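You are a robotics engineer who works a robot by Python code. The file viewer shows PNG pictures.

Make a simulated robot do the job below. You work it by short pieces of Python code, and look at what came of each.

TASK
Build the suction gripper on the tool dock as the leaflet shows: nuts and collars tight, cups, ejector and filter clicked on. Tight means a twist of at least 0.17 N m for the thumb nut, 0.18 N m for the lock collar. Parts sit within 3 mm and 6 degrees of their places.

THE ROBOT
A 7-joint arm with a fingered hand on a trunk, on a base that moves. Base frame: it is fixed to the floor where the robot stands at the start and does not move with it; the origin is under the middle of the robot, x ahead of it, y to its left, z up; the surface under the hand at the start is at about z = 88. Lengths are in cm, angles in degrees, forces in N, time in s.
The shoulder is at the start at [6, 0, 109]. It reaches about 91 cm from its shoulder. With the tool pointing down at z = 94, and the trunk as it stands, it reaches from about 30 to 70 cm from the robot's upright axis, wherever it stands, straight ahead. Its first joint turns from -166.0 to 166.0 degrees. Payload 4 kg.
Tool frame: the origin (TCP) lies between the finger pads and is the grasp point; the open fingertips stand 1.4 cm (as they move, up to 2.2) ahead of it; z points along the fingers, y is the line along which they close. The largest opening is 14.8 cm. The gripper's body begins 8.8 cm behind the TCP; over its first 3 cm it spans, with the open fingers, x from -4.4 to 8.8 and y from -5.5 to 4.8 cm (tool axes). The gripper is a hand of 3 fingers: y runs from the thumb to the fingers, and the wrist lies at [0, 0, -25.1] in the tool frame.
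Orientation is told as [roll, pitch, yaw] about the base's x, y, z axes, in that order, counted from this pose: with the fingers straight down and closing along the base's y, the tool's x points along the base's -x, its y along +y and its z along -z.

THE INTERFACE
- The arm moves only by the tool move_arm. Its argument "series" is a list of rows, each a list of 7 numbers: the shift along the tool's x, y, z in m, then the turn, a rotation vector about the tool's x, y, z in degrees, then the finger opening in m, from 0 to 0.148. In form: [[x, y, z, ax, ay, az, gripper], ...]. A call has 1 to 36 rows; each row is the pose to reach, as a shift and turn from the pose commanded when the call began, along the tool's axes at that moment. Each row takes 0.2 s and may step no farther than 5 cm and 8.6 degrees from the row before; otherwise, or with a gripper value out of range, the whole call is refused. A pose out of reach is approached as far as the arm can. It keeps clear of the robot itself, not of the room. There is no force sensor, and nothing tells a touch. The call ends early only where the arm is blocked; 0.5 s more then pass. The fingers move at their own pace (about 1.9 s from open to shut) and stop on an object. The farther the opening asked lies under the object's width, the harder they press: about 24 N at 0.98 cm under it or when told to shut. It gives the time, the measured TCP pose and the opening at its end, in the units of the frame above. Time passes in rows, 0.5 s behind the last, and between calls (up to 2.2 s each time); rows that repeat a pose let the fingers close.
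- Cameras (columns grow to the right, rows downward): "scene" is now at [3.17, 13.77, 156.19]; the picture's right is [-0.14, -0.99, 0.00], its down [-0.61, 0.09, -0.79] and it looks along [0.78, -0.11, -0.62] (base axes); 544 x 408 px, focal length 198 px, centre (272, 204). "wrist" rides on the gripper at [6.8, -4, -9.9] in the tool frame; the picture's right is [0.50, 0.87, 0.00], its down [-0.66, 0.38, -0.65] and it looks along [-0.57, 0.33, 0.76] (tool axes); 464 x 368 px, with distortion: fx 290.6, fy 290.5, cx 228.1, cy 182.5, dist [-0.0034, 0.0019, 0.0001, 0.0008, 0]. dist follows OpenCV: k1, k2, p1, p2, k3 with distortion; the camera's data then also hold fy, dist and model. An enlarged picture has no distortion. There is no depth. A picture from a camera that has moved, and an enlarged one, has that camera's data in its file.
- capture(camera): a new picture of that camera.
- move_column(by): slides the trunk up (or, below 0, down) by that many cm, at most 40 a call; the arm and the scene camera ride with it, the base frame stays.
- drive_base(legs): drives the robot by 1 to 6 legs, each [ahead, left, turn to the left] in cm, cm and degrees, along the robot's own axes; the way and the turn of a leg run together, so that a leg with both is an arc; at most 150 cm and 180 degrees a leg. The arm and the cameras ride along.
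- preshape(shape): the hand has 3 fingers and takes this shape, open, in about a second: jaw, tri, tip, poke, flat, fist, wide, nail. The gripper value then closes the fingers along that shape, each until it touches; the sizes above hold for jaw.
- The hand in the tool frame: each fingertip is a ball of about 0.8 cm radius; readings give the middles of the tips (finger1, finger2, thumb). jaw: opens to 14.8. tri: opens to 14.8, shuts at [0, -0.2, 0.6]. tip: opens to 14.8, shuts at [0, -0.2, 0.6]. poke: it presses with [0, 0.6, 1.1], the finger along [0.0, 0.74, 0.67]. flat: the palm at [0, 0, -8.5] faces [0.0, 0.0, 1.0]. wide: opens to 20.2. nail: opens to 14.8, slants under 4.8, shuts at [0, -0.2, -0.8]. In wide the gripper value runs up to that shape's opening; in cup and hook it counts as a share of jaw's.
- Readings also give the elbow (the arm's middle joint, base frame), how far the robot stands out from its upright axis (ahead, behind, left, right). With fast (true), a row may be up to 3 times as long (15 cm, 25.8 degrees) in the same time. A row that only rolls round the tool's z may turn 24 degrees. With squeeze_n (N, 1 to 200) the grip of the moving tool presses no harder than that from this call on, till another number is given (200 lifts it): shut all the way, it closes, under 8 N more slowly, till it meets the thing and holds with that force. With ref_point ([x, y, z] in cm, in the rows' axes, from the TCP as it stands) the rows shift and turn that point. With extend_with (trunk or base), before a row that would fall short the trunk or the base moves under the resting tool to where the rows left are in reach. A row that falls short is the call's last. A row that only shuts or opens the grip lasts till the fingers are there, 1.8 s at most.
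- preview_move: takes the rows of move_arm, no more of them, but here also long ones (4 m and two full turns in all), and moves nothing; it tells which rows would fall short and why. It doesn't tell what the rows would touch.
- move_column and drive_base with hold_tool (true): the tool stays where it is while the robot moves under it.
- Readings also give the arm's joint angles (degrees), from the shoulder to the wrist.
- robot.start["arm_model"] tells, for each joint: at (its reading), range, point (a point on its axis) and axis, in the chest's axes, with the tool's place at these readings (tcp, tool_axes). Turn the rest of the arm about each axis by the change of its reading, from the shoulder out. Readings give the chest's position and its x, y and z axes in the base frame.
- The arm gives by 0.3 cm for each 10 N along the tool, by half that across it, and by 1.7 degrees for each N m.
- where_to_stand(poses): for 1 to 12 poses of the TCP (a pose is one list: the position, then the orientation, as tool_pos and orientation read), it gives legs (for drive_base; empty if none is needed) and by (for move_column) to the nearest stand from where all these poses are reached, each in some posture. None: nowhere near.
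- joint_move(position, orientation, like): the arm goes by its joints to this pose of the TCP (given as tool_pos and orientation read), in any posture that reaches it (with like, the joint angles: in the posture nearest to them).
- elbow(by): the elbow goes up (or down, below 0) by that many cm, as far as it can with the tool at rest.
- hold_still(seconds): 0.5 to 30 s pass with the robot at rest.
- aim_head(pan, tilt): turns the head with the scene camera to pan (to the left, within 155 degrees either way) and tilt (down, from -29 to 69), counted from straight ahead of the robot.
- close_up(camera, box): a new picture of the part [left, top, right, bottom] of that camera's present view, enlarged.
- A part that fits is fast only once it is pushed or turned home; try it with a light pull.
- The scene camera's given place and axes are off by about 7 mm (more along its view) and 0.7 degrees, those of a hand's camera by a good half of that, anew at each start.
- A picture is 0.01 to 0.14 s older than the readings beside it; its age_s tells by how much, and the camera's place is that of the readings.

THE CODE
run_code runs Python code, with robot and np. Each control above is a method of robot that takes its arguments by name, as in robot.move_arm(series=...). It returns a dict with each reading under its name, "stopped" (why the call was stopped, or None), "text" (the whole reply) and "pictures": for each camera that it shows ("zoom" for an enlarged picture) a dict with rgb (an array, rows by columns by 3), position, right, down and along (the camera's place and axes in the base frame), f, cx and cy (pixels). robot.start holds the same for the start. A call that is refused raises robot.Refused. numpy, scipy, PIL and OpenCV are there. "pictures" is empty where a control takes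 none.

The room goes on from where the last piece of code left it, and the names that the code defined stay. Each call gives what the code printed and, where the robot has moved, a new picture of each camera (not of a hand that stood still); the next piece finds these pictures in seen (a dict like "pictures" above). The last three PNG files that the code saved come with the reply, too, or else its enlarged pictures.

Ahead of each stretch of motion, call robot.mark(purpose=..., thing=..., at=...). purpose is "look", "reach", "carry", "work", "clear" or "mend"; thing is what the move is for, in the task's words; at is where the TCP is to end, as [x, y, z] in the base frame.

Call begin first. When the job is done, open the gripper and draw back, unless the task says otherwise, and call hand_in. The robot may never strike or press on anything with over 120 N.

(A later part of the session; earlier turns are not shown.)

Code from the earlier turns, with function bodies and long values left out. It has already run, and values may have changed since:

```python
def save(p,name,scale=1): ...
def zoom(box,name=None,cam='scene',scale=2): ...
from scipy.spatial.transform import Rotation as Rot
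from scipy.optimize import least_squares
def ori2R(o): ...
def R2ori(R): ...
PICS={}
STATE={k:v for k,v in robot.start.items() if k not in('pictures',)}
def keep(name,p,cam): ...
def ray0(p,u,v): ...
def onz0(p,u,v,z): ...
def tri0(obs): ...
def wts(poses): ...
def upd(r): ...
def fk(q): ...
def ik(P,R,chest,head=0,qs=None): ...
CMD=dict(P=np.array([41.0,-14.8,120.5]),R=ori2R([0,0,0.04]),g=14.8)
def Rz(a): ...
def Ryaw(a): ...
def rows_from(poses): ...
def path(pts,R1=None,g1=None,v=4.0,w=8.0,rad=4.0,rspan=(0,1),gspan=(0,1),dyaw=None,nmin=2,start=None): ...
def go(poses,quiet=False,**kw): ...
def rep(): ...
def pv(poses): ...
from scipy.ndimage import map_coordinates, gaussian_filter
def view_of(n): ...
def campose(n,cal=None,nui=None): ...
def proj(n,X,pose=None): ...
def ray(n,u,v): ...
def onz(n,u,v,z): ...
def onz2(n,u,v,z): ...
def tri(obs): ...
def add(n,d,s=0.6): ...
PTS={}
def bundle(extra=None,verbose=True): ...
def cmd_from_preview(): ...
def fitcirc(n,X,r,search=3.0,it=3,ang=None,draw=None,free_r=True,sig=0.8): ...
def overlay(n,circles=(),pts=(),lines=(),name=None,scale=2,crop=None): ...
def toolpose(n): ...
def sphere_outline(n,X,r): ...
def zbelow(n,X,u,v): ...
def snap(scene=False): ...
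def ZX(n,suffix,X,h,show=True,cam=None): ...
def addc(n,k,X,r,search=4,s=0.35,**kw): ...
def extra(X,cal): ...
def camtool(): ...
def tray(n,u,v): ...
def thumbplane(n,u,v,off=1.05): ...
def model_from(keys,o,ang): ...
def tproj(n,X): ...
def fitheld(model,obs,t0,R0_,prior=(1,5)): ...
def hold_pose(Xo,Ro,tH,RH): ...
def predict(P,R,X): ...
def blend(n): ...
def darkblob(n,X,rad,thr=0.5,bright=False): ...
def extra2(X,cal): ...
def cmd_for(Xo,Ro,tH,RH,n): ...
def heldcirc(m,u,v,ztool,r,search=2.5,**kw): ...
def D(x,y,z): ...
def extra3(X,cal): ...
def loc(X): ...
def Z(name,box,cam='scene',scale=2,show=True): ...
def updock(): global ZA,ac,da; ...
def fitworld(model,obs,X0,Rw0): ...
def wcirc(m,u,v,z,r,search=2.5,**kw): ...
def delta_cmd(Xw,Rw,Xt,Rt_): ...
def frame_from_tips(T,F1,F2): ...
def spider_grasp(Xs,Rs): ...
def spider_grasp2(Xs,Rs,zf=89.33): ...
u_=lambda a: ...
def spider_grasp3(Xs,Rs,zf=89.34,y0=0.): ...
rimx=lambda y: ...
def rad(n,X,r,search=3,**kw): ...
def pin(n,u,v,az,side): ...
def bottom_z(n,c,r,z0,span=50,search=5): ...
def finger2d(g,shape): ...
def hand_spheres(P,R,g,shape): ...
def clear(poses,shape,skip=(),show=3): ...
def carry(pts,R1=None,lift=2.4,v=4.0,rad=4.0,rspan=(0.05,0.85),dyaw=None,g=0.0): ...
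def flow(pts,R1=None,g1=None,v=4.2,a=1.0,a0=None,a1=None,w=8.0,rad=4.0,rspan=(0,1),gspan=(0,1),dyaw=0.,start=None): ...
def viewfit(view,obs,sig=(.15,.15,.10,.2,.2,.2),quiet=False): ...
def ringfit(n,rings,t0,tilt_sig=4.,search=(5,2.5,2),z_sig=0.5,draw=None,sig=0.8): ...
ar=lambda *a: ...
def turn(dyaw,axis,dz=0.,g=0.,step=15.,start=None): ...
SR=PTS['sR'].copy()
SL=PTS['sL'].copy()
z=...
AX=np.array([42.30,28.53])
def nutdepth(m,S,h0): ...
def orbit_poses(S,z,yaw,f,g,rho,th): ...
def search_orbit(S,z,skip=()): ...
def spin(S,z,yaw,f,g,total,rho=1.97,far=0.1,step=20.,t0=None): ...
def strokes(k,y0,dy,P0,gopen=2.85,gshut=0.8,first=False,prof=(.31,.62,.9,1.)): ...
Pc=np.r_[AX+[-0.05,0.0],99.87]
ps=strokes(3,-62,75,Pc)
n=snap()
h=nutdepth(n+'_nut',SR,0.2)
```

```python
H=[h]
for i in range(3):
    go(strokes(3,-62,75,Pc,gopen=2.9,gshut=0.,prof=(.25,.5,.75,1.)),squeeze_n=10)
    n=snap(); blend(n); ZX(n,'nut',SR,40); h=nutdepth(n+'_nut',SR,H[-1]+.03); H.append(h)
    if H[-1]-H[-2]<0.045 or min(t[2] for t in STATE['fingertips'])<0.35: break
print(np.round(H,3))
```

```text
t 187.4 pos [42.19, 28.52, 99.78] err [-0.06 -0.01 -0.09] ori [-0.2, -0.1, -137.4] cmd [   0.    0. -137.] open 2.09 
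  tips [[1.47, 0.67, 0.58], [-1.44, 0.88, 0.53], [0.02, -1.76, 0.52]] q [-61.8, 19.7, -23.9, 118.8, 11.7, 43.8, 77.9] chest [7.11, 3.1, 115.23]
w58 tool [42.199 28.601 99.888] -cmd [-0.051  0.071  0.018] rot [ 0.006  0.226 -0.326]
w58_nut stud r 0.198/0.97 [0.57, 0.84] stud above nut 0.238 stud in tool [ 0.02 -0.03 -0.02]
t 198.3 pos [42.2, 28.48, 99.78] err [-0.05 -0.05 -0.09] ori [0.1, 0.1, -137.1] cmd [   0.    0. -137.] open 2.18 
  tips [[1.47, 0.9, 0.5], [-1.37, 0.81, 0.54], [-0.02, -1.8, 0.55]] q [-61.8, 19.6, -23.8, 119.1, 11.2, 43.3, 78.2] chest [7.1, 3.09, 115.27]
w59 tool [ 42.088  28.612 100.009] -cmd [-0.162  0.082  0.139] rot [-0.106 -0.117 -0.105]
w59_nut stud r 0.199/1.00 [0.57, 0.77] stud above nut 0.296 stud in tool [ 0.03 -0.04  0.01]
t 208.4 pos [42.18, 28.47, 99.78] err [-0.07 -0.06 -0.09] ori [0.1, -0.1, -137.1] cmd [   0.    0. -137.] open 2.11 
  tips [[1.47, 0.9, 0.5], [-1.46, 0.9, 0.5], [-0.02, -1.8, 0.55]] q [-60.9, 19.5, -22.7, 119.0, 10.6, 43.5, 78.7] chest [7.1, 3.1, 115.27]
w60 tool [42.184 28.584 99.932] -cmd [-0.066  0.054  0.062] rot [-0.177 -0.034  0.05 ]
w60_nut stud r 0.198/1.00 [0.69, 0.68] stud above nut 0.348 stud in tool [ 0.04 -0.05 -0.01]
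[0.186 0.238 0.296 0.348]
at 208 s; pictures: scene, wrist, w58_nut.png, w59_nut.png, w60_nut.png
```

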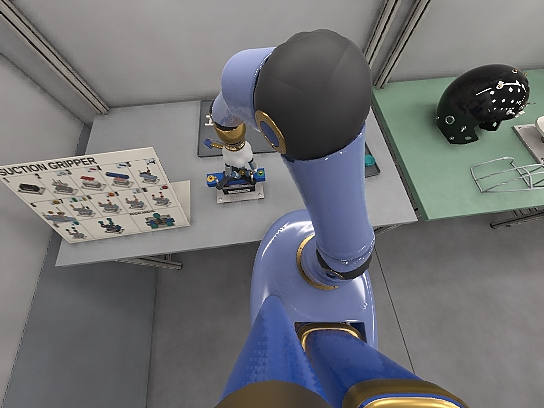

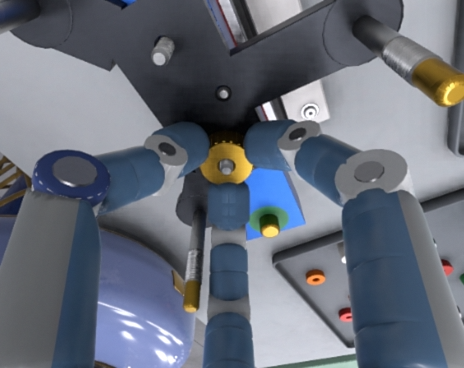

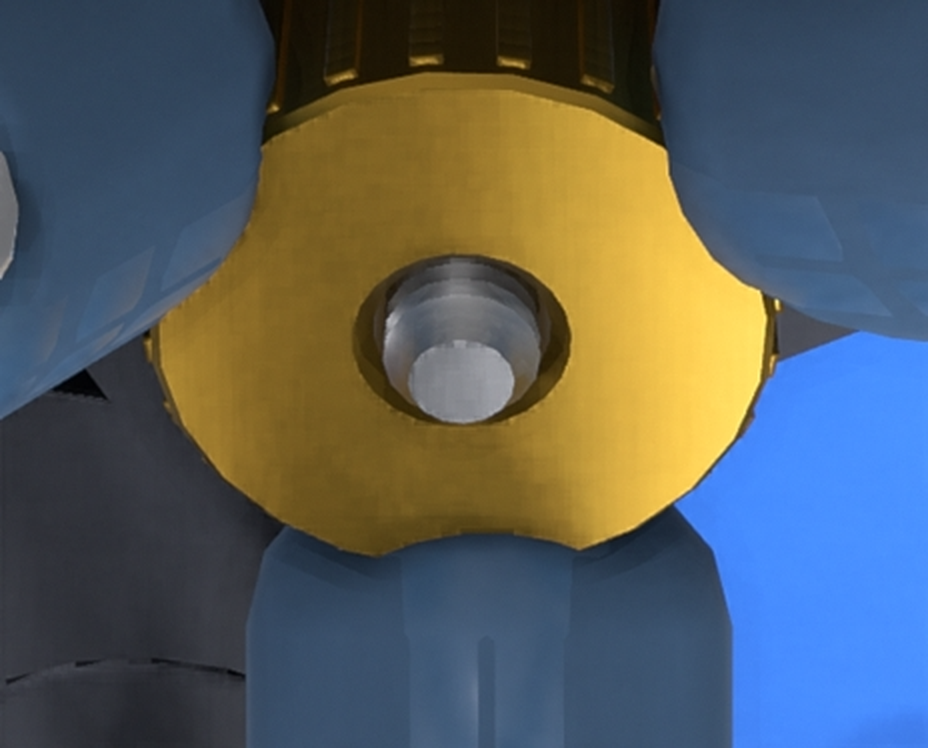

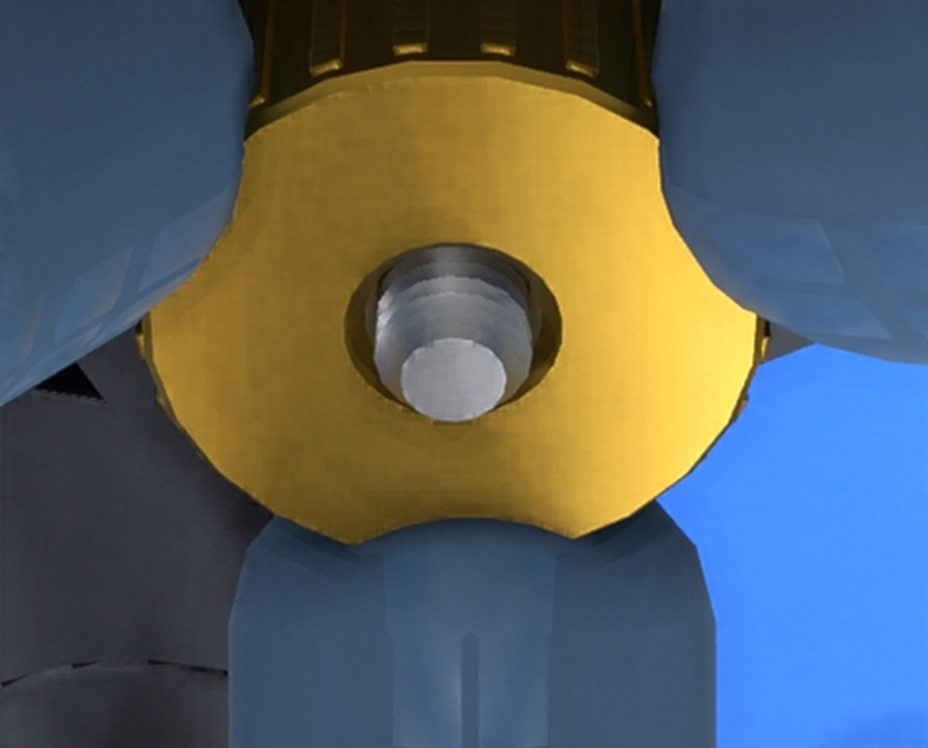

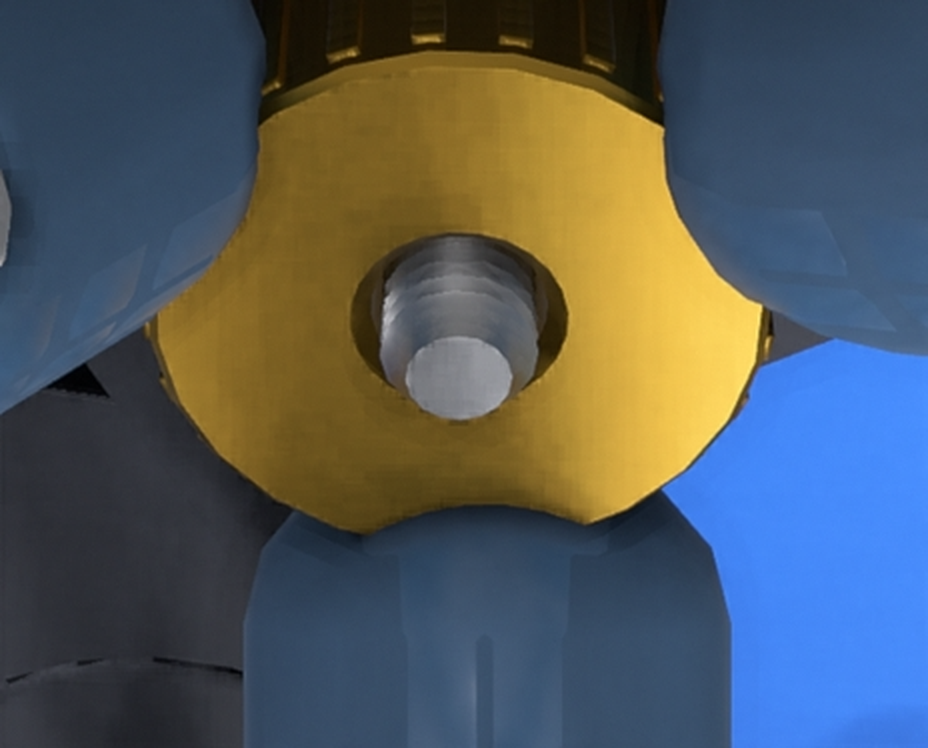

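```python
keep('s60',robot.capture(camera='scene')['pictures']['scene'],'scene')
ZX('s60','dock',D(1,0,100),32); Z('w60_A',[304,0,464,126.9],'wrist'); Z('w60_L',[90,0,330,190.3],'wrist')
```

```text
at 208 s; pictures: s60_dock.png, w60_A.png, w60_L.png
```

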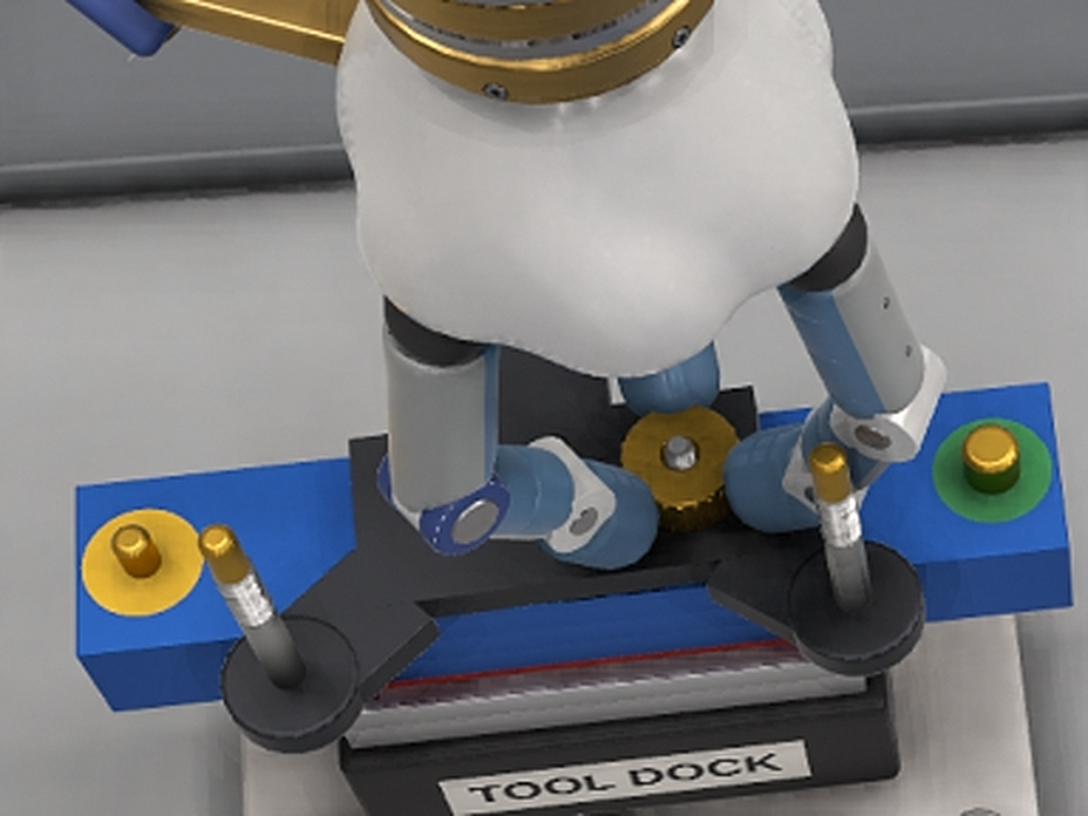

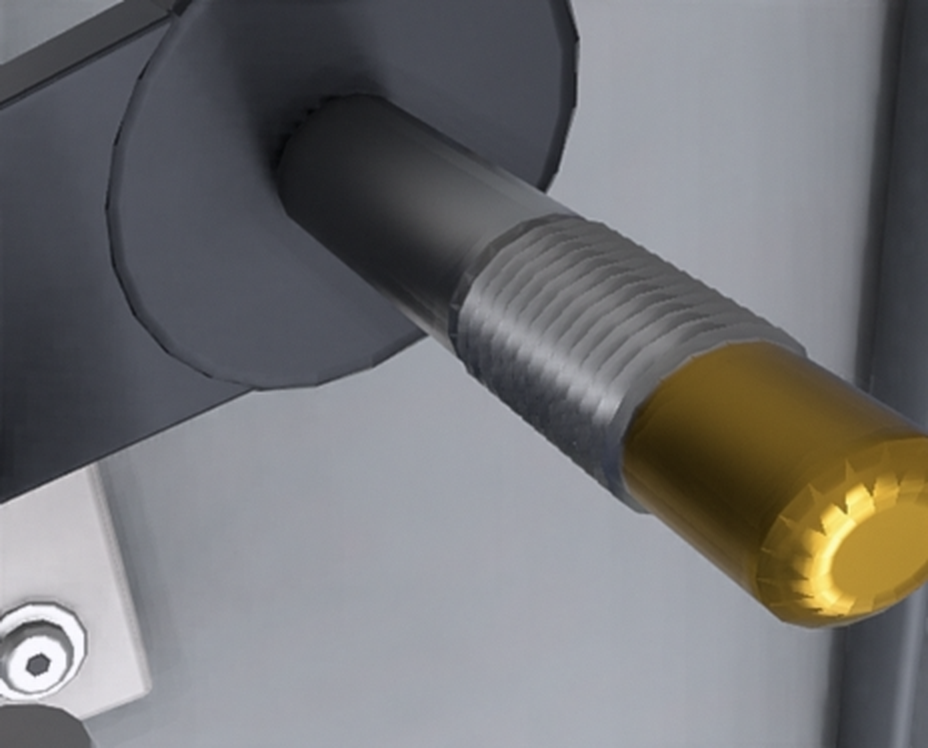

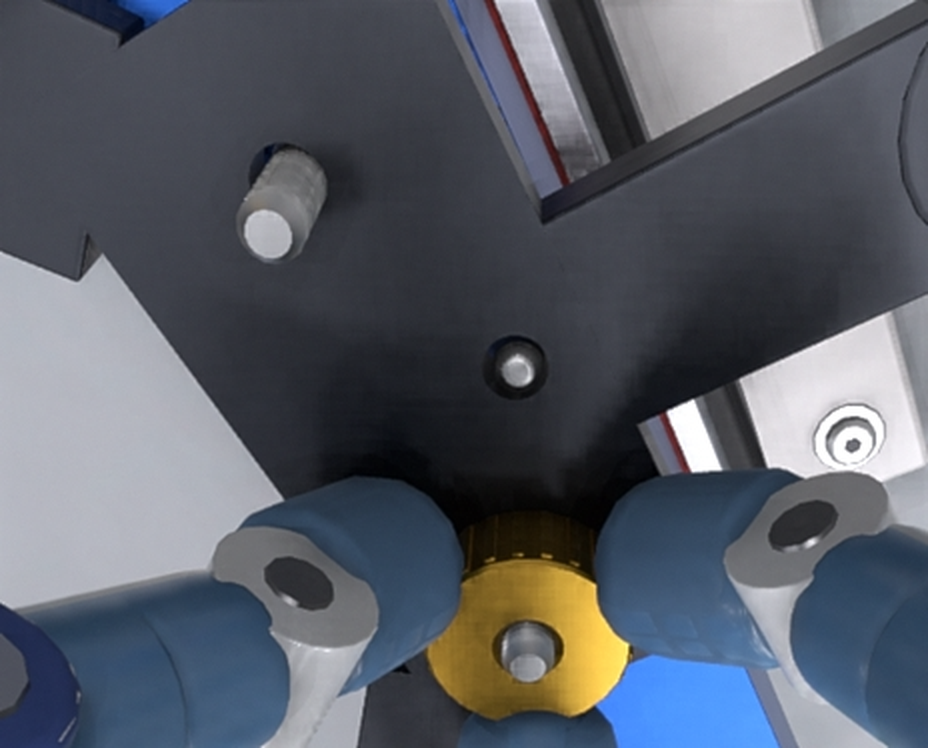

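```python
viewfit('s60',[('s60_dock','RG',991,469,.6),('s60_dock','RY',141,561,.6),('s60_dock','MNR',1068,546,.6),('s60_dock','MNL',78,654,.6),('s60_dock','sR',677,446,.6)])
for k,uv in dict(tB=(828,456),tC=(218,537),SFL=(349,438),SFR=(755,386)).items(): print(k,loc(onz2('s60_dock',*uv,PTS[k][2])),loc(PTS[k]))
viewfit('w60',[('w60_L','sL',268,234,.5),('w60_L','sR',528,667,.5),('w60_L','sP',517,370,.6),('w60_L','scFR',852,440,1.)])
print('tA',loc(onz2('w60_A',892,553,103.97)),'SAL',loc(onz2('w60_L',543,222,98.47)),'SAR',loc(onz2('w60_L',638,424,98.47)))
print('tB',loc(onz('w60',191,307,103.97)))
```

```text
s60 corr [ 0.04  0.01  0.01 -0.01 -0.02  0.02] sd [0.12 0.12 0.08 0.09 0.1  0.08] res [ 0.8  0.3  1.4  0.4 -1.4  0.5 -1.2  0.5  0.2 -2.6]
tB [ -3.174  -5.763 103.975] [ -3.384  -5.687 103.975]
tC [ -3.468   5.591 103.974] [ -3.274   5.697 103.974]
SFL [ 1.842  4.252 98.473] [ 1.94   4.106 98.473]
SFR [ 2.03  -4.157 98.469] [ 1.927 -4.195 98.469]
w60 corr [ 0.06  0.06 -0.01 -0.23  0.1  -0.16] sd [0.03 0.03 0.04 0.18 0.16 0.13] res [-0.5 -0.1  0.2 -0.4  1.   0.1 -1.   1.8]
tA [  6.678   0.173 103.97 ] SAL [ 2.004  1.303 98.47 ] SAR [ 2.05  -1.056 98.47 ]
tB [ -3.071  -5.647 103.97 ]
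at 208 s; pictures: none, as the robot has not moved
```

```python
Pc=np.r_[AX+[-0.03,0.0],99.88]
for i in range(3):
    ps=strokes(1,-62,75,CMD['P'],gopen=2.9,gshut=0.,prof=(.25,.5,.75,1.))
    go(ps,squeeze_n=10)
    n=snap(); blend(n); ZX(n,'nut',SR,40); h=nutdepth(n+'_nut',SR,H[-1]+.0); H.append(h)
    if H[-1]-H[-2]<0.010 or min(t[2] for t in STATE['fingertips'])<0.35: break
print(np.round(H,3))
```

```text
t 211.9 pos [42.21, 28.49, 99.79] err [-0.04 -0.04 -0.08] ori [0.1, 0.1, -137.1] cmd [   0.    0. -137.] open 2.08 
  tips [[1.49, 0.83, 0.6], [-1.47, 0.97, 0.42], [0.03, -1.71, 0.64]] q [-61.2, 19.5, -23.0, 119.0, 10.8, 43.4, 78.6] chest [7.09, 3.09, 115.23]
w61 tool [42.179 28.521 99.937] -cmd [-0.071 -0.009  0.067] rot [ 0.11  -0.204 -0.139]
w61_nut stud r 0.198/0.93 [0.62, 0.75] stud above nut 0.362 stud in tool [ 0.02 -0.06 -0.01]
t 216.1 pos [42.19, 28.48, 99.8] err [-0.06 -0.05 -0.07] ori [-0.1, -0.2, -137.1] cmd [   0.    0. -137.] open 1.98 
  tips [[1.65, 0.84, 0.46], [-1.36, 0.89, 0.45], [0.03, -1.71, 0.64]] q [-60.8, 19.6, -22.8, 118.8, 11.1, 43.8, 78.3] chest [7.08, 3.11, 115.26]
w62 tool [42.173 28.51  99.939] -cmd [-0.077 -0.02   0.069] rot [-0.098  0.157 -0.007]
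w62_nut stud r 0.198/1.00 [0.6, 0.71] stud above nut 0.379 stud in tool [ 0.08 -0.04 -0.01]
t 219.8 pos [42.09, 28.51, 99.87] err [-0.16 -0.02  0.  ] ori [-0.1, -0.3, -137.0] cmd [   0.    0. -137.] open 1.43 
  tips [[1.4, 0.57, 0.51], [-0.96, 0.95, 0.58], [-0.01, -1.43, 0.58]] q [-60.7, 19.6, -22.6, 118.7, 10.9, 43.8, 78.3] chest [7.1, 3.11, 115.26]
w63 tool [ 42.154  28.6   100.044] -cmd [-0.096  0.07   0.174] rot [-0.12   0.207  0.139]
w63_nut stud r 0.199/1.00 [0.43, 0.68] stud above nut 0.386 stud in tool [0.04 0.04 0.04]
[0.186 0.238 0.296 0.348 0.362 0.379 0.386]
at 220 s; pictures: scene, wrist, w61_nut.png, w62_nut.png, w63_nut.png
```

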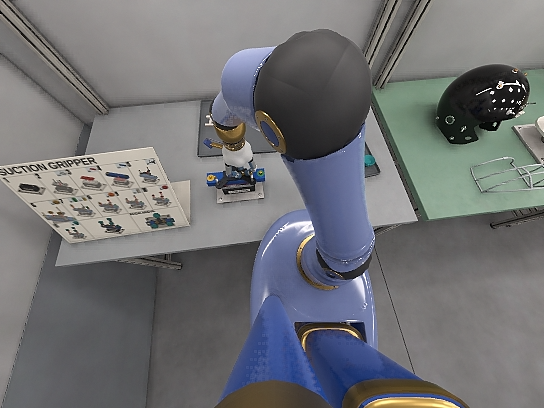

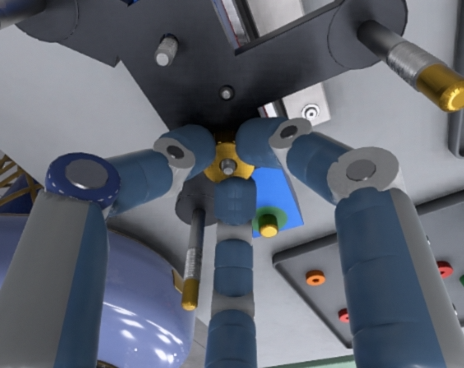

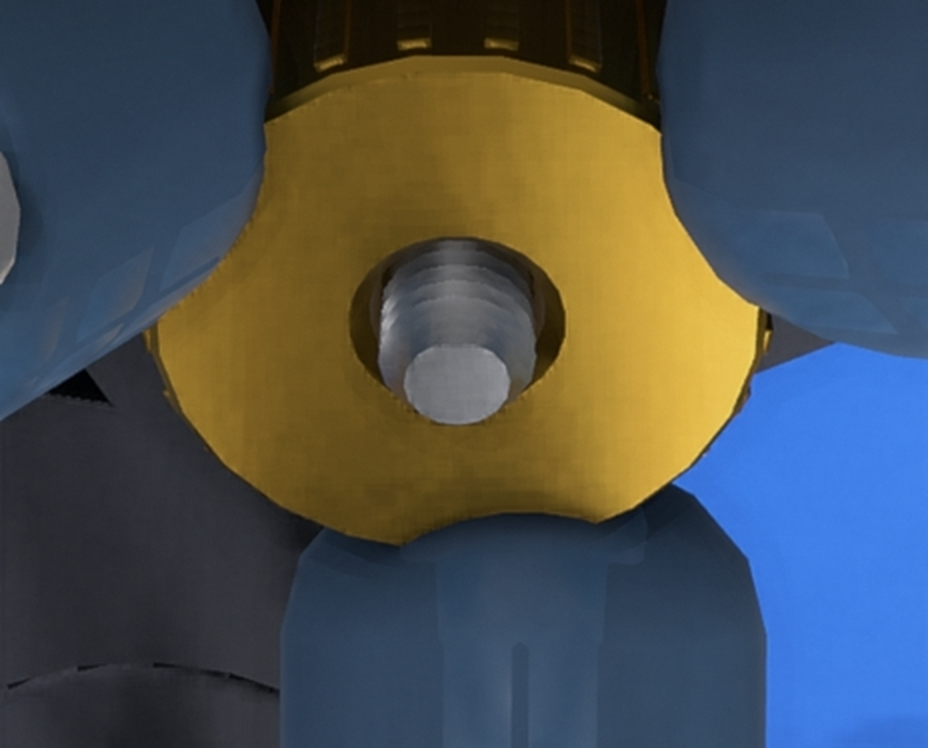

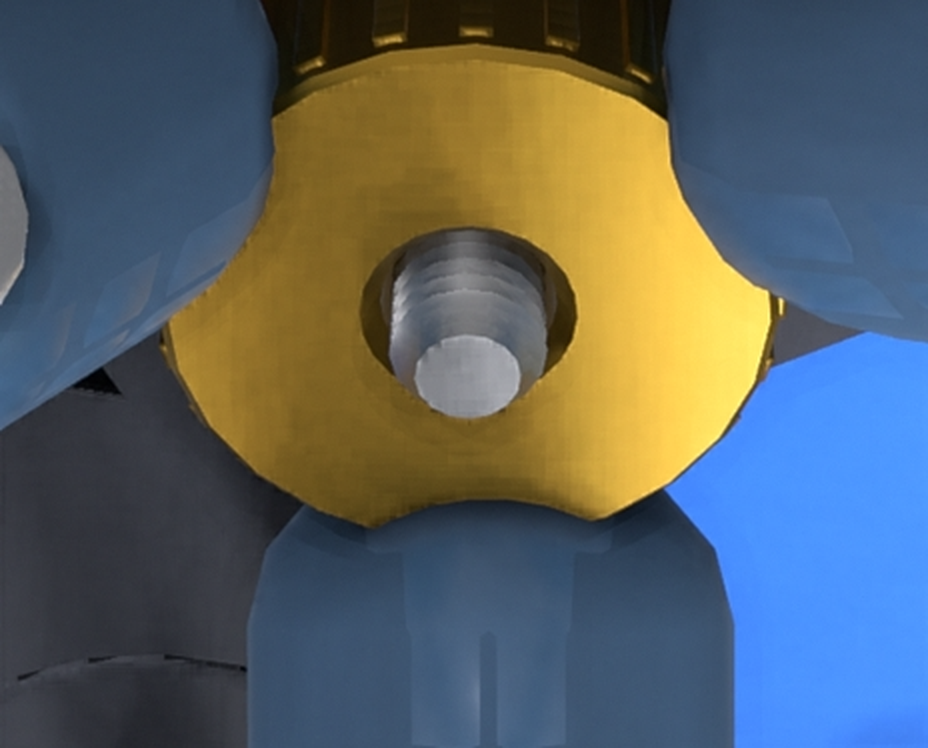

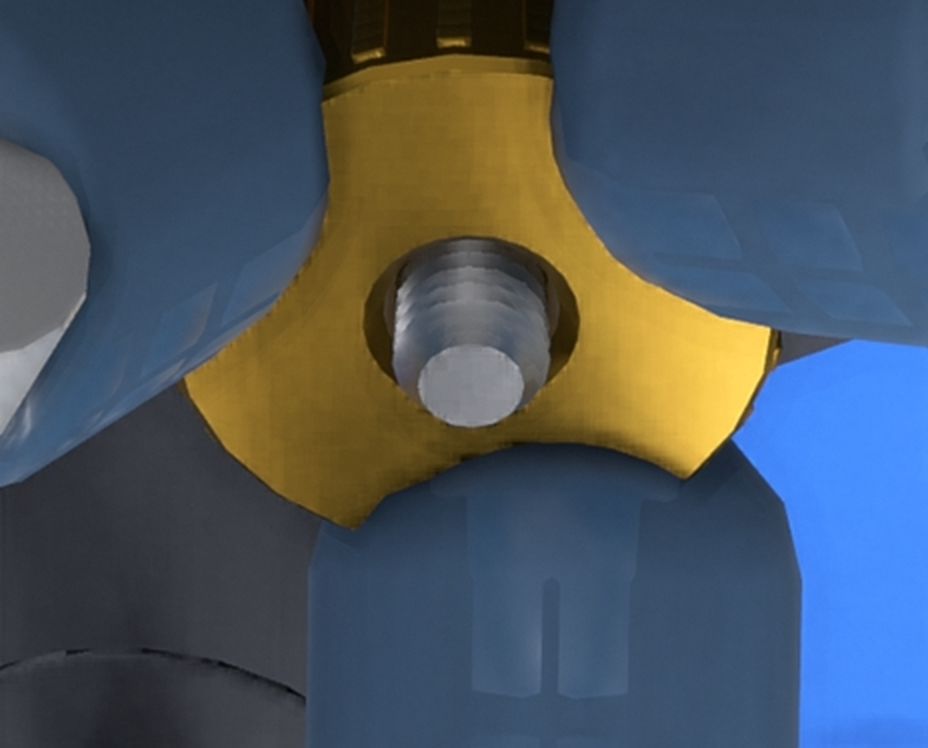

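```python
import cv2
def refpics(n):
    out={}
    for k,b in dict(a=[90,0,250,126.9],b=[250,0,410,126.9],c=[230,170,350,265.2],d=[260,230,380,325.2]).items(): out[k]=Z(n+'_r'+k,b,'wrist',show=False)
    return out
def relpose(n1,n2,show=True):
    """small motion of the hand between two wrist views, from tracked features on the scene"""
    A=[];B=[];XX=[]
    for k in 'abcd':
        p,q=PICS[n1+'_r'+k],PICS[n2+'_r'+k]; a,b=[cv2.cvtColor(np.asarray(x['rgb'],np.uint8),cv2.COLOR_RGB2GRAY) for x in (p,q)]
        hsv=cv2.cvtColor(np.asarray(p['rgb'],np.uint8),cv2.COLOR_RGB2HSV); fing=((hsv[...,0]>95)&(hsv[...,0]<115)&(hsv[...,1]>70)&(hsv[...,1]<170)).astype(np.uint8)
        fing=cv2.morphologyEx(fing,cv2.MORPH_OPEN,np.ones((9,9),np.uint8)); mk=1-cv2.dilate(fing,np.ones((61,61),np.uint8))
        pts=cv2.goodFeaturesToTrack(cv2.GaussianBlur(a,(0,0),1.2),25,.03,14,mask=mk,blockSize=7)
        if pts is None: continue
        nx,st,er=cv2.calcOpticalFlowPyrLK(a,b,pts,None,winSize=(25,25),maxLevel=2)
        for u,v,s,e in zip(pts[:,0],nx[:,0],st[:,0],er[:,0]):
            if s and e<8: A.append((n1+'_r'+k,u+.5,v+.5))
    return A
refpics('w63')
go([(CMD['P'],CMD['R'],2.9)])
n=snap(); blend(n); refpics(n); ZX(n,'nut',SR,40); h=nutdepth(n+'_nut',SR,H[-1])
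for m,u,v in relpose('w63',n): print(m,u.round(0),(v-u).round(2))
```

```text
t 221.0 pos [42.13, 28.51, 99.92] err [-0.12 -0.02  0.05] ori [-0.1, -0.2, -136.9] cmd [   0.    0. -137.] open 2.97 
  tips [[1.99, 1.06, 0.64], [-1.93, 1.22, 0.58], [-0.08, -2.2, 0.54]] q [-60.7, 19.5, -22.6, 118.7, 10.8, 43.8, 78.2] chest [7.1, 3.1, 115.26]
w64 tool [42.179 28.629 99.939] -cmd [-0.071  0.099  0.069] rot [-0.033  0.117  0.285]
w64_nut stud r 0.197/1.00 [0.67, 0.7] stud above nut 0.372 stud in tool [ 0.06 -0.02  0.02]
w63_ra [ 88. 180.] [-1.28 -0.97]
w63_ra [ 70. 196.] [-1.28 -1.02]
w63_ra [430. 140.] [-2.44  0.08]
w63_ra [422. 164.] [-2.38 -0.48]
w63_ra [216. 104.] [-1.32 -0.48]
w63_ra [426. 114.] [-1.38  2.59]
w63_ra [224. 188.] [-1.38 -1.04]
w63_ra [196. 164.] [-1.4  -1.02]
w63_ra [444.  98.] [-1.9   1.48]
w63_ra [422.  98.] [-1.75  1.58]
w63_ra [236. 178.] [-1.32 -1.02]
w63_ra [200. 188.] [-1.3  -0.99]
w63_ra [  4. 170.] [-0.12 -0.6 ]
w63_ra [ 78. 164.] [-1.13 -0.97]
w63_ra [204. 130.] [-0.78 -1.58]
w63_ra [256. 144.] [-1.39 -0.98]
w63_ra [412.  70.] [0.39 6.65]
w63_ra [198. 148.] [-1.42 -1.04]
w63_rb [438. 108.] [-5.95  0.97]
w63_rb [382. 178.] [-5.45  0.29]
w63_rb [ 30. 106.] [-2.8   0.42]
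w63_rb [404. 170.] [-6.58  0.14]
w63_rb [156.  44.] [-2.44  0.48]
w63_rb [444. 202.] [-7.38  0.18]
w63_rb [456.  68.] [-6.22  1.24]
w63_rb [408. 154.] [-6.31 -0.58]
w63_rc [166. 366.] [-3.78  0.01]
w63_rc [154. 222.] [-4.13 -1.61]
w63_rc [122. 256.] [-3.63 -1.58]
w63_rc [122. 228.] [-3.82 -1.6 ]
w63_rc [192. 364.] [-3.49 -0.3 ]
w63_rc [160. 344.] [-3.77  0.29]
w63_rc [180. 186.] [-3.74 -1.33]
w63_rc [166. 258.] [-4.18 -1.76]
w63_rc [164. 324.] [-4.14 -0.19]
w63_rd [204. 198.] [-3.83 -0.22]
w63_rd [226. 196.] [-4.67 -0.12]
w63_rd [180. 192.] [-4.02 -0.76]
w63_rd [ 50. 134.] [-3.49 -0.67]
w63_rd [ 60. 146.] [-3.44 -0.54]
w63_rd [302. 320.] [-3.92  0.25]
w63_rd [256. 372.] [-3.68  0.1 ]
w63_rd [ 76. 132.] [-5.22  0.38]
w63_rd [ 44. 110.] [-3.3  -1.41]
at 221 s; pictures: scene, wrist, w64_nut.png
```

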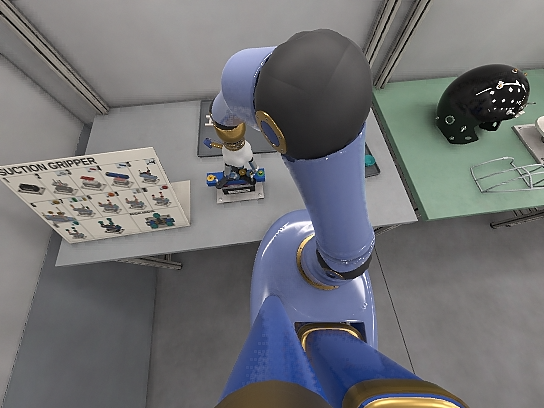

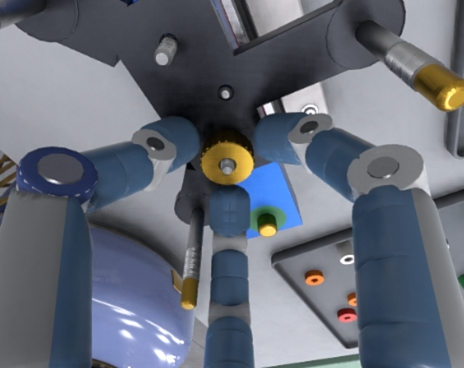

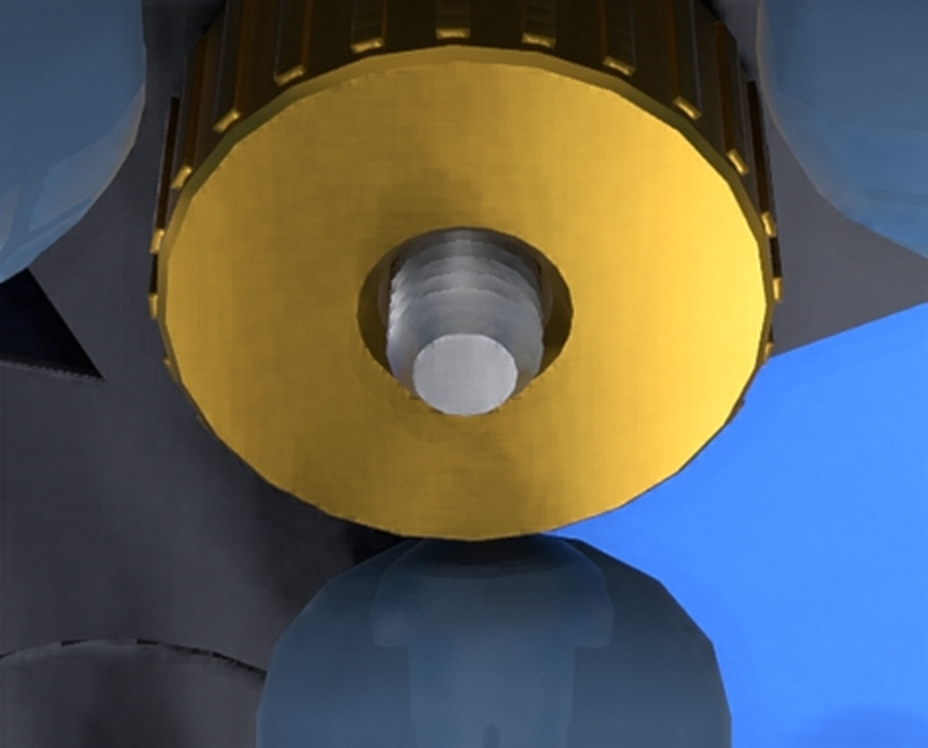

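```python
def motion(n1,tr):
    X=[];U=[];M=[]
    for m,u,v,z in tr: X.append(onz(m,u[0],u[1],z)); U.append(v); M.append(m)
    P,R=toolpose(n1)
    def res(x):
        Q=Rot.from_rotvec(x[3:],degrees=True).as_matrix(); r=[]
        for m,p,v in zip(M,X,U):
            C,Rc=campose(m); r.append(proj(m,p,(P+x[:3]+Q@(C-P),Q@Rc))-v)
        return np.concatenate(r)/.2
    s=least_squares(res,np.zeros(6),loss='soft_l1'); print('motion',s.x.round(3),'sd',np.sqrt(np.diag(np.linalg.inv(s.jac.T@s.jac))).round(3),'rms',np.median(abs(s.fun)).round(2))
tr=[]
for m,u,v in relpose('w63','w64'):
    k=m[-1]
    if k=='a': z=99.87 if (190<u[0]<240 and u[1]>160) else 98.47
    if k=='a' and (u[0]>400 or u[0]<10 or (190<u[0]<240 and u[1]<160)): continue
    if k=='b':
        if u[0]<430: continue
        z=102.9
    if k=='c': z=97.65 if u[1]>330 else 98.5
    if k=='d': z=89.3 if u[0]>150 else 89.7
    if k=='d' and u[0]<100 and u[1]<133: continue
    tr.append((m,u,v,z))
motion('w63',tr)
```

```text
motion [ 0.038 -0.003  0.041  0.021 -0.038  0.155] sd [0.001 0.001 0.002 0.006 0.018 0.006] rms 0.88
at 221 s; pictures: none, as the robot has not moved
```

```python
def ribphase(m,S,h,r=1.22,nrib=24,span=26,dz=0.10):
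    """world angle of the knurl, modulo one rib"""
    p=PICS[m]; im=np.asarray(p['rgb'],float)[...,0]
    import io,contextlib
    yy,xx=np.mgrid[:im.shape[0],:im.shape[1]]
    c=LASTNUT[0]; C=campose(m)[0]; a0=np.degrees(np.arctan2(C[1]-c[1],C[0]-c[0])); th=a0+np.arange(-span,span,.25); v=0
    for d in (dz-.02,dz,dz+.02):
        uv=proj(m,np.stack([c[0]+r*np.cos(np.radians(th)),c[1]+r*np.sin(np.radians(th)),0*th+c[2]-d],1)); v=v+map_coordinates(im,[uv[:,1]-.5,uv[:,0]-.5],order=1)
    v=(v-gaussian_filter(v,40))*np.hanning(len(v)); z=(v*np.exp(1j*np.radians(th*nrib))).sum()
    return round(float(np.degrees(np.angle(z))/nrib%(360/nrib)),2),round(float(abs(z)/len(v)),1)
LASTNUT=[None]
_nd=nutdepth
def nutdepth2(m,S,h0):
    h=_nd(m,S,h0); p=PICS[m]; im=np.asarray(p['rgb'],float); u0,v0=proj(m,S); yy,xx=np.mgrid[:im.shape[0],:im.shape[1]]
    from scipy.ndimage import label,binary_opening
    sc=p['f']/13.; mk=(np.hypot(xx-u0,yy-v0)<.45*sc)&(im[...,2]>0.8*im[...,0]); mk&=im[...,2]>0.75*np.percentile(im[...,2][mk],92)
    lb,k=label(binary_opening(mk,iterations=3)); big=1+np.argmax([(lb==i).sum() for i in range(1,k+1)])
    c=fitcirc(m,onz(m,xx[lb==big].mean()+.5,yy[lb==big].mean()+.5,S[2]),0.2,4)[0]; LASTNUT[0]=c-[0,0,h]
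    print('   knurl',ribphase(m,S,h)); return h
for m in ['w61_nut','w62_nut','w63_nut','w64_nut']: nutdepth2(m,SR,.37)
P0=CMD['P'].copy()
go([(P0,Ryaw(-120),2.9),(P0,Ryaw(-105),2.9),(P0,Ryaw(-105),2.9),(P0,Ryaw(-105),0.)],squeeze_n=20)
n=snap(); blend(n); ZX(n,'nut',SR,40); nutdepth2(n+'_nut',SR,.37)
```

```text
w61_nut stud r 0.198/0.93 [0.64, 0.77] stud above nut 0.362 stud in tool [ 0.02 -0.06 -0.01]
   knurl (4.7, 27.6)
w62_nut stud r 0.198/1.00 [0.62, 0.68] stud above nut 0.379 stud in tool [ 0.08 -0.04 -0.01]
   knurl (11.06, 32.5)
w63_nut stud r 0.199/1.00 [0.43, 0.7] stud above nut 0.382 stud in tool [0.04 0.04 0.04]
   knurl (0.46, 27.6)
w64_nut stud r 0.197/1.00 [0.67, 0.7] stud above nut 0.371 stud in tool [ 0.06 -0.02  0.02]
   knurl (14.85, 27.6)
t 222.9 pos [42.11, 28.52, 99.84] err [-0.14 -0.01 -0.03] ori [-0.2, -0.1, -104.9] cmd [   0.    0. -105.] open 1.7 
  tips [[1.32, 0.76, 0.56], [-1.38, 0.7, 0.48], [-0.02, -1.44, 0.45]] q [-54.8, 18.9, -15.6, 118.7, 7.3, 43.3, 49.6] chest [7.08, 3.1, 115.26]
w65 tool [ 42.234  28.63  100.035] -cmd [-0.016  0.1    0.165] rot [-0.176 -0.048  0.007]
w65_nut stud r 0.199/1.00 [0.48, 0.62] stud above nut 0.383 stud in tool [-0.01  0.04  0.03]
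   knurl (0.0, 42.2)
at 223 s; pictures: scene, wrist, w65_nut.png
```

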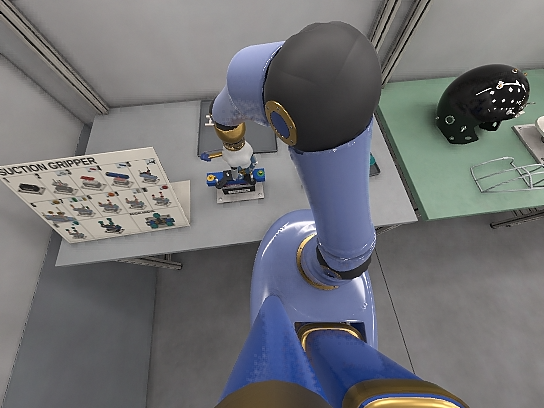

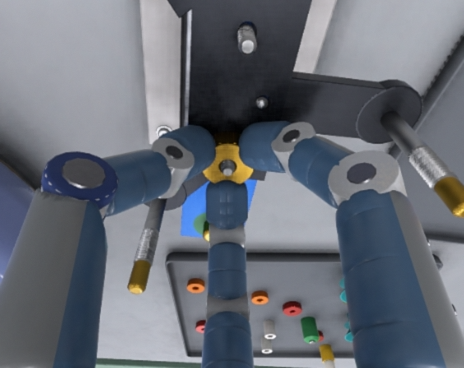

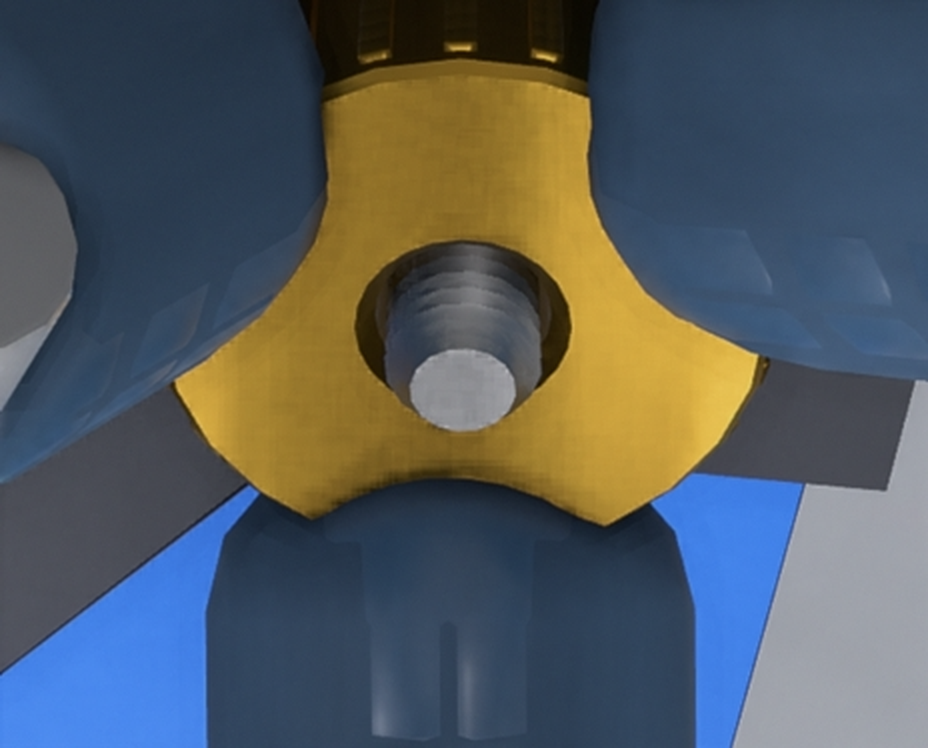

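```python
for y in (-119,-133):
    go([(P0,Ryaw(y+7),0.),(P0,Ryaw(y),0.)])
    n=snap(); blend(n); ZX(n,'nut',SR,40); nutdepth2(n+'_nut',SR,.37); refpics(n)
```

```text
t 223.8 pos [42.08, 28.48, 99.84] err [-0.17 -0.05 -0.03] ori [-0.2, -0.2, -119.1] cmd [   0.    0. -119.] open 1.65 
  tips [[1.46, 0.52, 0.48], [-1.2, 0.95, 0.46], [-0.02, -1.44, 0.45]] q [-56.9, 19.2, -18.2, 118.7, 8.7, 43.7, 62.4] chest [7.08, 3.09, 115.26]
w66 tool [42.189 28.521 99.917] -cmd [-0.061 -0.009  0.047] rot [-0.125  0.288  0.002]
w66_nut stud r 0.199/1.00 [0.43, 0.73] stud above nut 0.379 stud in tool [ 0.09  0.06 -0.  ]
   knurl (11.97, 42.0)
t 224.6 pos [42.08, 28.53, 99.83] err [-0.17  0.   -0.04] ori [-0.2, -0.2, -132.8] cmd [   0.    0. -133.] open 1.64 
  tips [[1.36, 0.47, 0.49], [-1.2, 0.95, 0.46], [-0.02, -1.44, 0.45]] q [-59.2, 19.4, -20.8, 118.7, 10.0, 43.7, 75.1] chest [7.08, 3.11, 115.26]
w67 tool [42.129 28.604 99.967] -cmd [-0.121  0.074  0.097] rot [-0.154  0.211  0.087]
w67_nut stud r 0.199/0.99 [0.43, 0.62] stud above nut 0.387 stud in tool [0.06 0.08 0.01]
   knurl (12.98, 21.6)
at 225 s; pictures: scene, wrist, w66_nut.png, w67_nut.png
```

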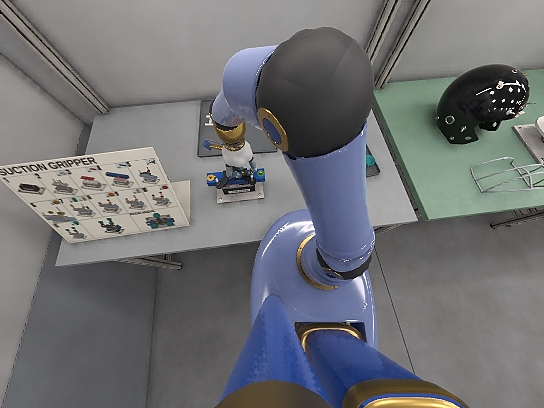

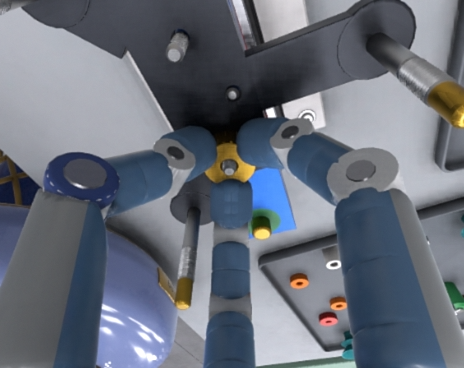

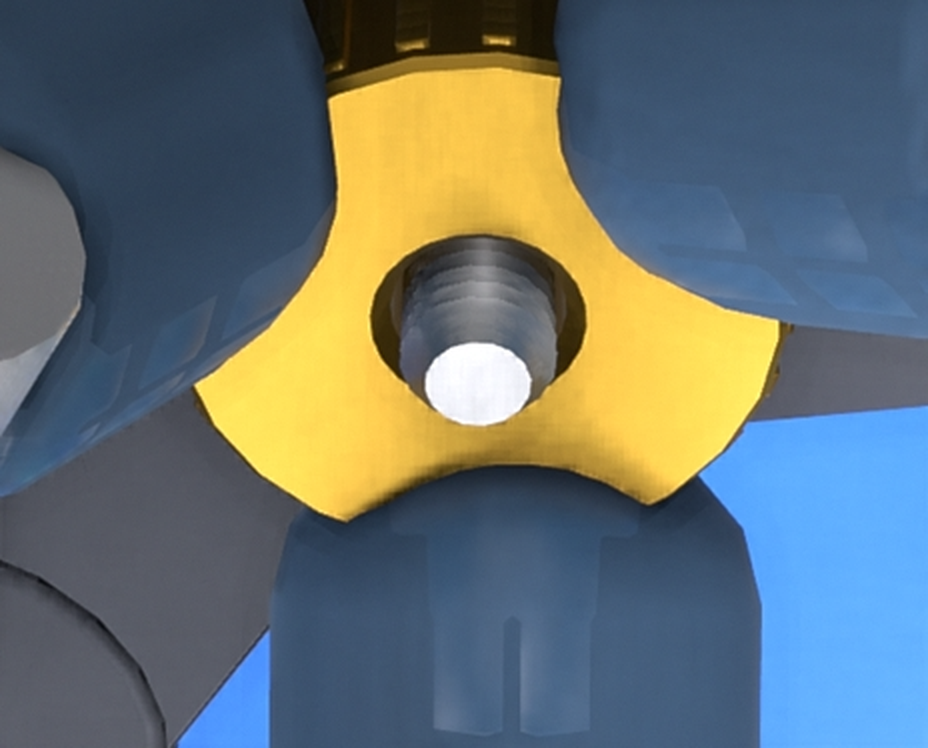

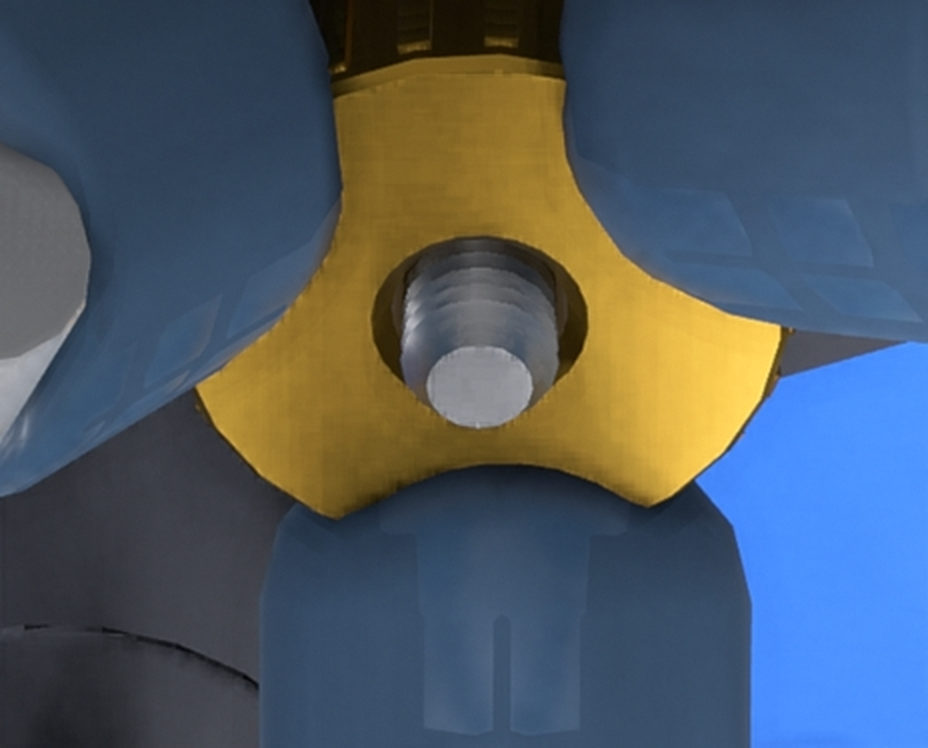

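```python
def springback(n1,n2):
    tr=[]
    for m,u,v in relpose(n1,n2):
        best=None
        for z in (99.87,98.47,97.65,89.3):
            X=onz(m,u[0],u[1],z); l=loc(X)
            if z==99.87 and min(np.linalg.norm(X[:2]-s[:2]) for s in (SL,SR))<.33: best=z; break
            if z==98.47 and ((abs(l[0])<2.1 and abs(l[1])<4.3) or (0<l[0]<6 and abs(l[1])<1.3)): best=z; break
            if z==97.65 and abs(l[0])<2.2 and abs(l[1])<10.4: best=z; break
            if z==89.3 and X[1]<14 and X[0]>39: best=z; break
        if best: tr.append((m,u,v,best))
    print(len(tr),{z:sum(t[3]==z for t in tr) for z in (99.87,98.47,97.65,89.3)}); motion(n1,tr)
springback('w63','w64')
go([(CMD['P'],CMD['R'],2.9)])
n=snap(); blend(n); refpics(n); ZX(n,'nut',SR,40); nutdepth2(n+'_nut',SR,.37); springback('w67',n)
```

```text
29 {99.87: 4, 98.47: 7, 97.65: 4, 89.3: 14}
motion [ 0.039 -0.001  0.054  0.043 -0.11   0.134] sd [0.002 0.001 0.004 0.009 0.036 0.011] rms 0.79
t 225.7 pos [42.19, 28.61, 99.92] err [-0.06  0.08  0.05] ori [-0.1, -0.1, -132.9] cmd [   0.    0. -133.] open 3.0 
  tips [[1.91, 1.01, 0.57], [-1.84, 1.21, 0.69], [0.02, -2.28, 0.59]] q [-59.3, 19.4, -20.9, 118.6, 9.9, 43.7, 75.3] chest [7.1, 3.1, 115.26]
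w68 tool [42.292 28.653 99.981] -cmd [0.042 0.123 0.111] rot [-0.08  -0.002 -0.095]
w68_nut stud r 0.198/1.00 [0.95, 0.45] stud above nut 0.347 stud in tool [-0.   -0.02  0.03]
   knurl (13.39, 24.6)
32 {99.87: 1, 98.47: 7, 97.65: 6, 89.3: 18}
motion [ 0.131 -0.     0.068  0.01  -0.098 -0.386] sd [0.002 0.003 0.004 0.01  0.042 0.012] rms 0.86
at 226 s; pictures: scene, wrist, w68_nut.png
```

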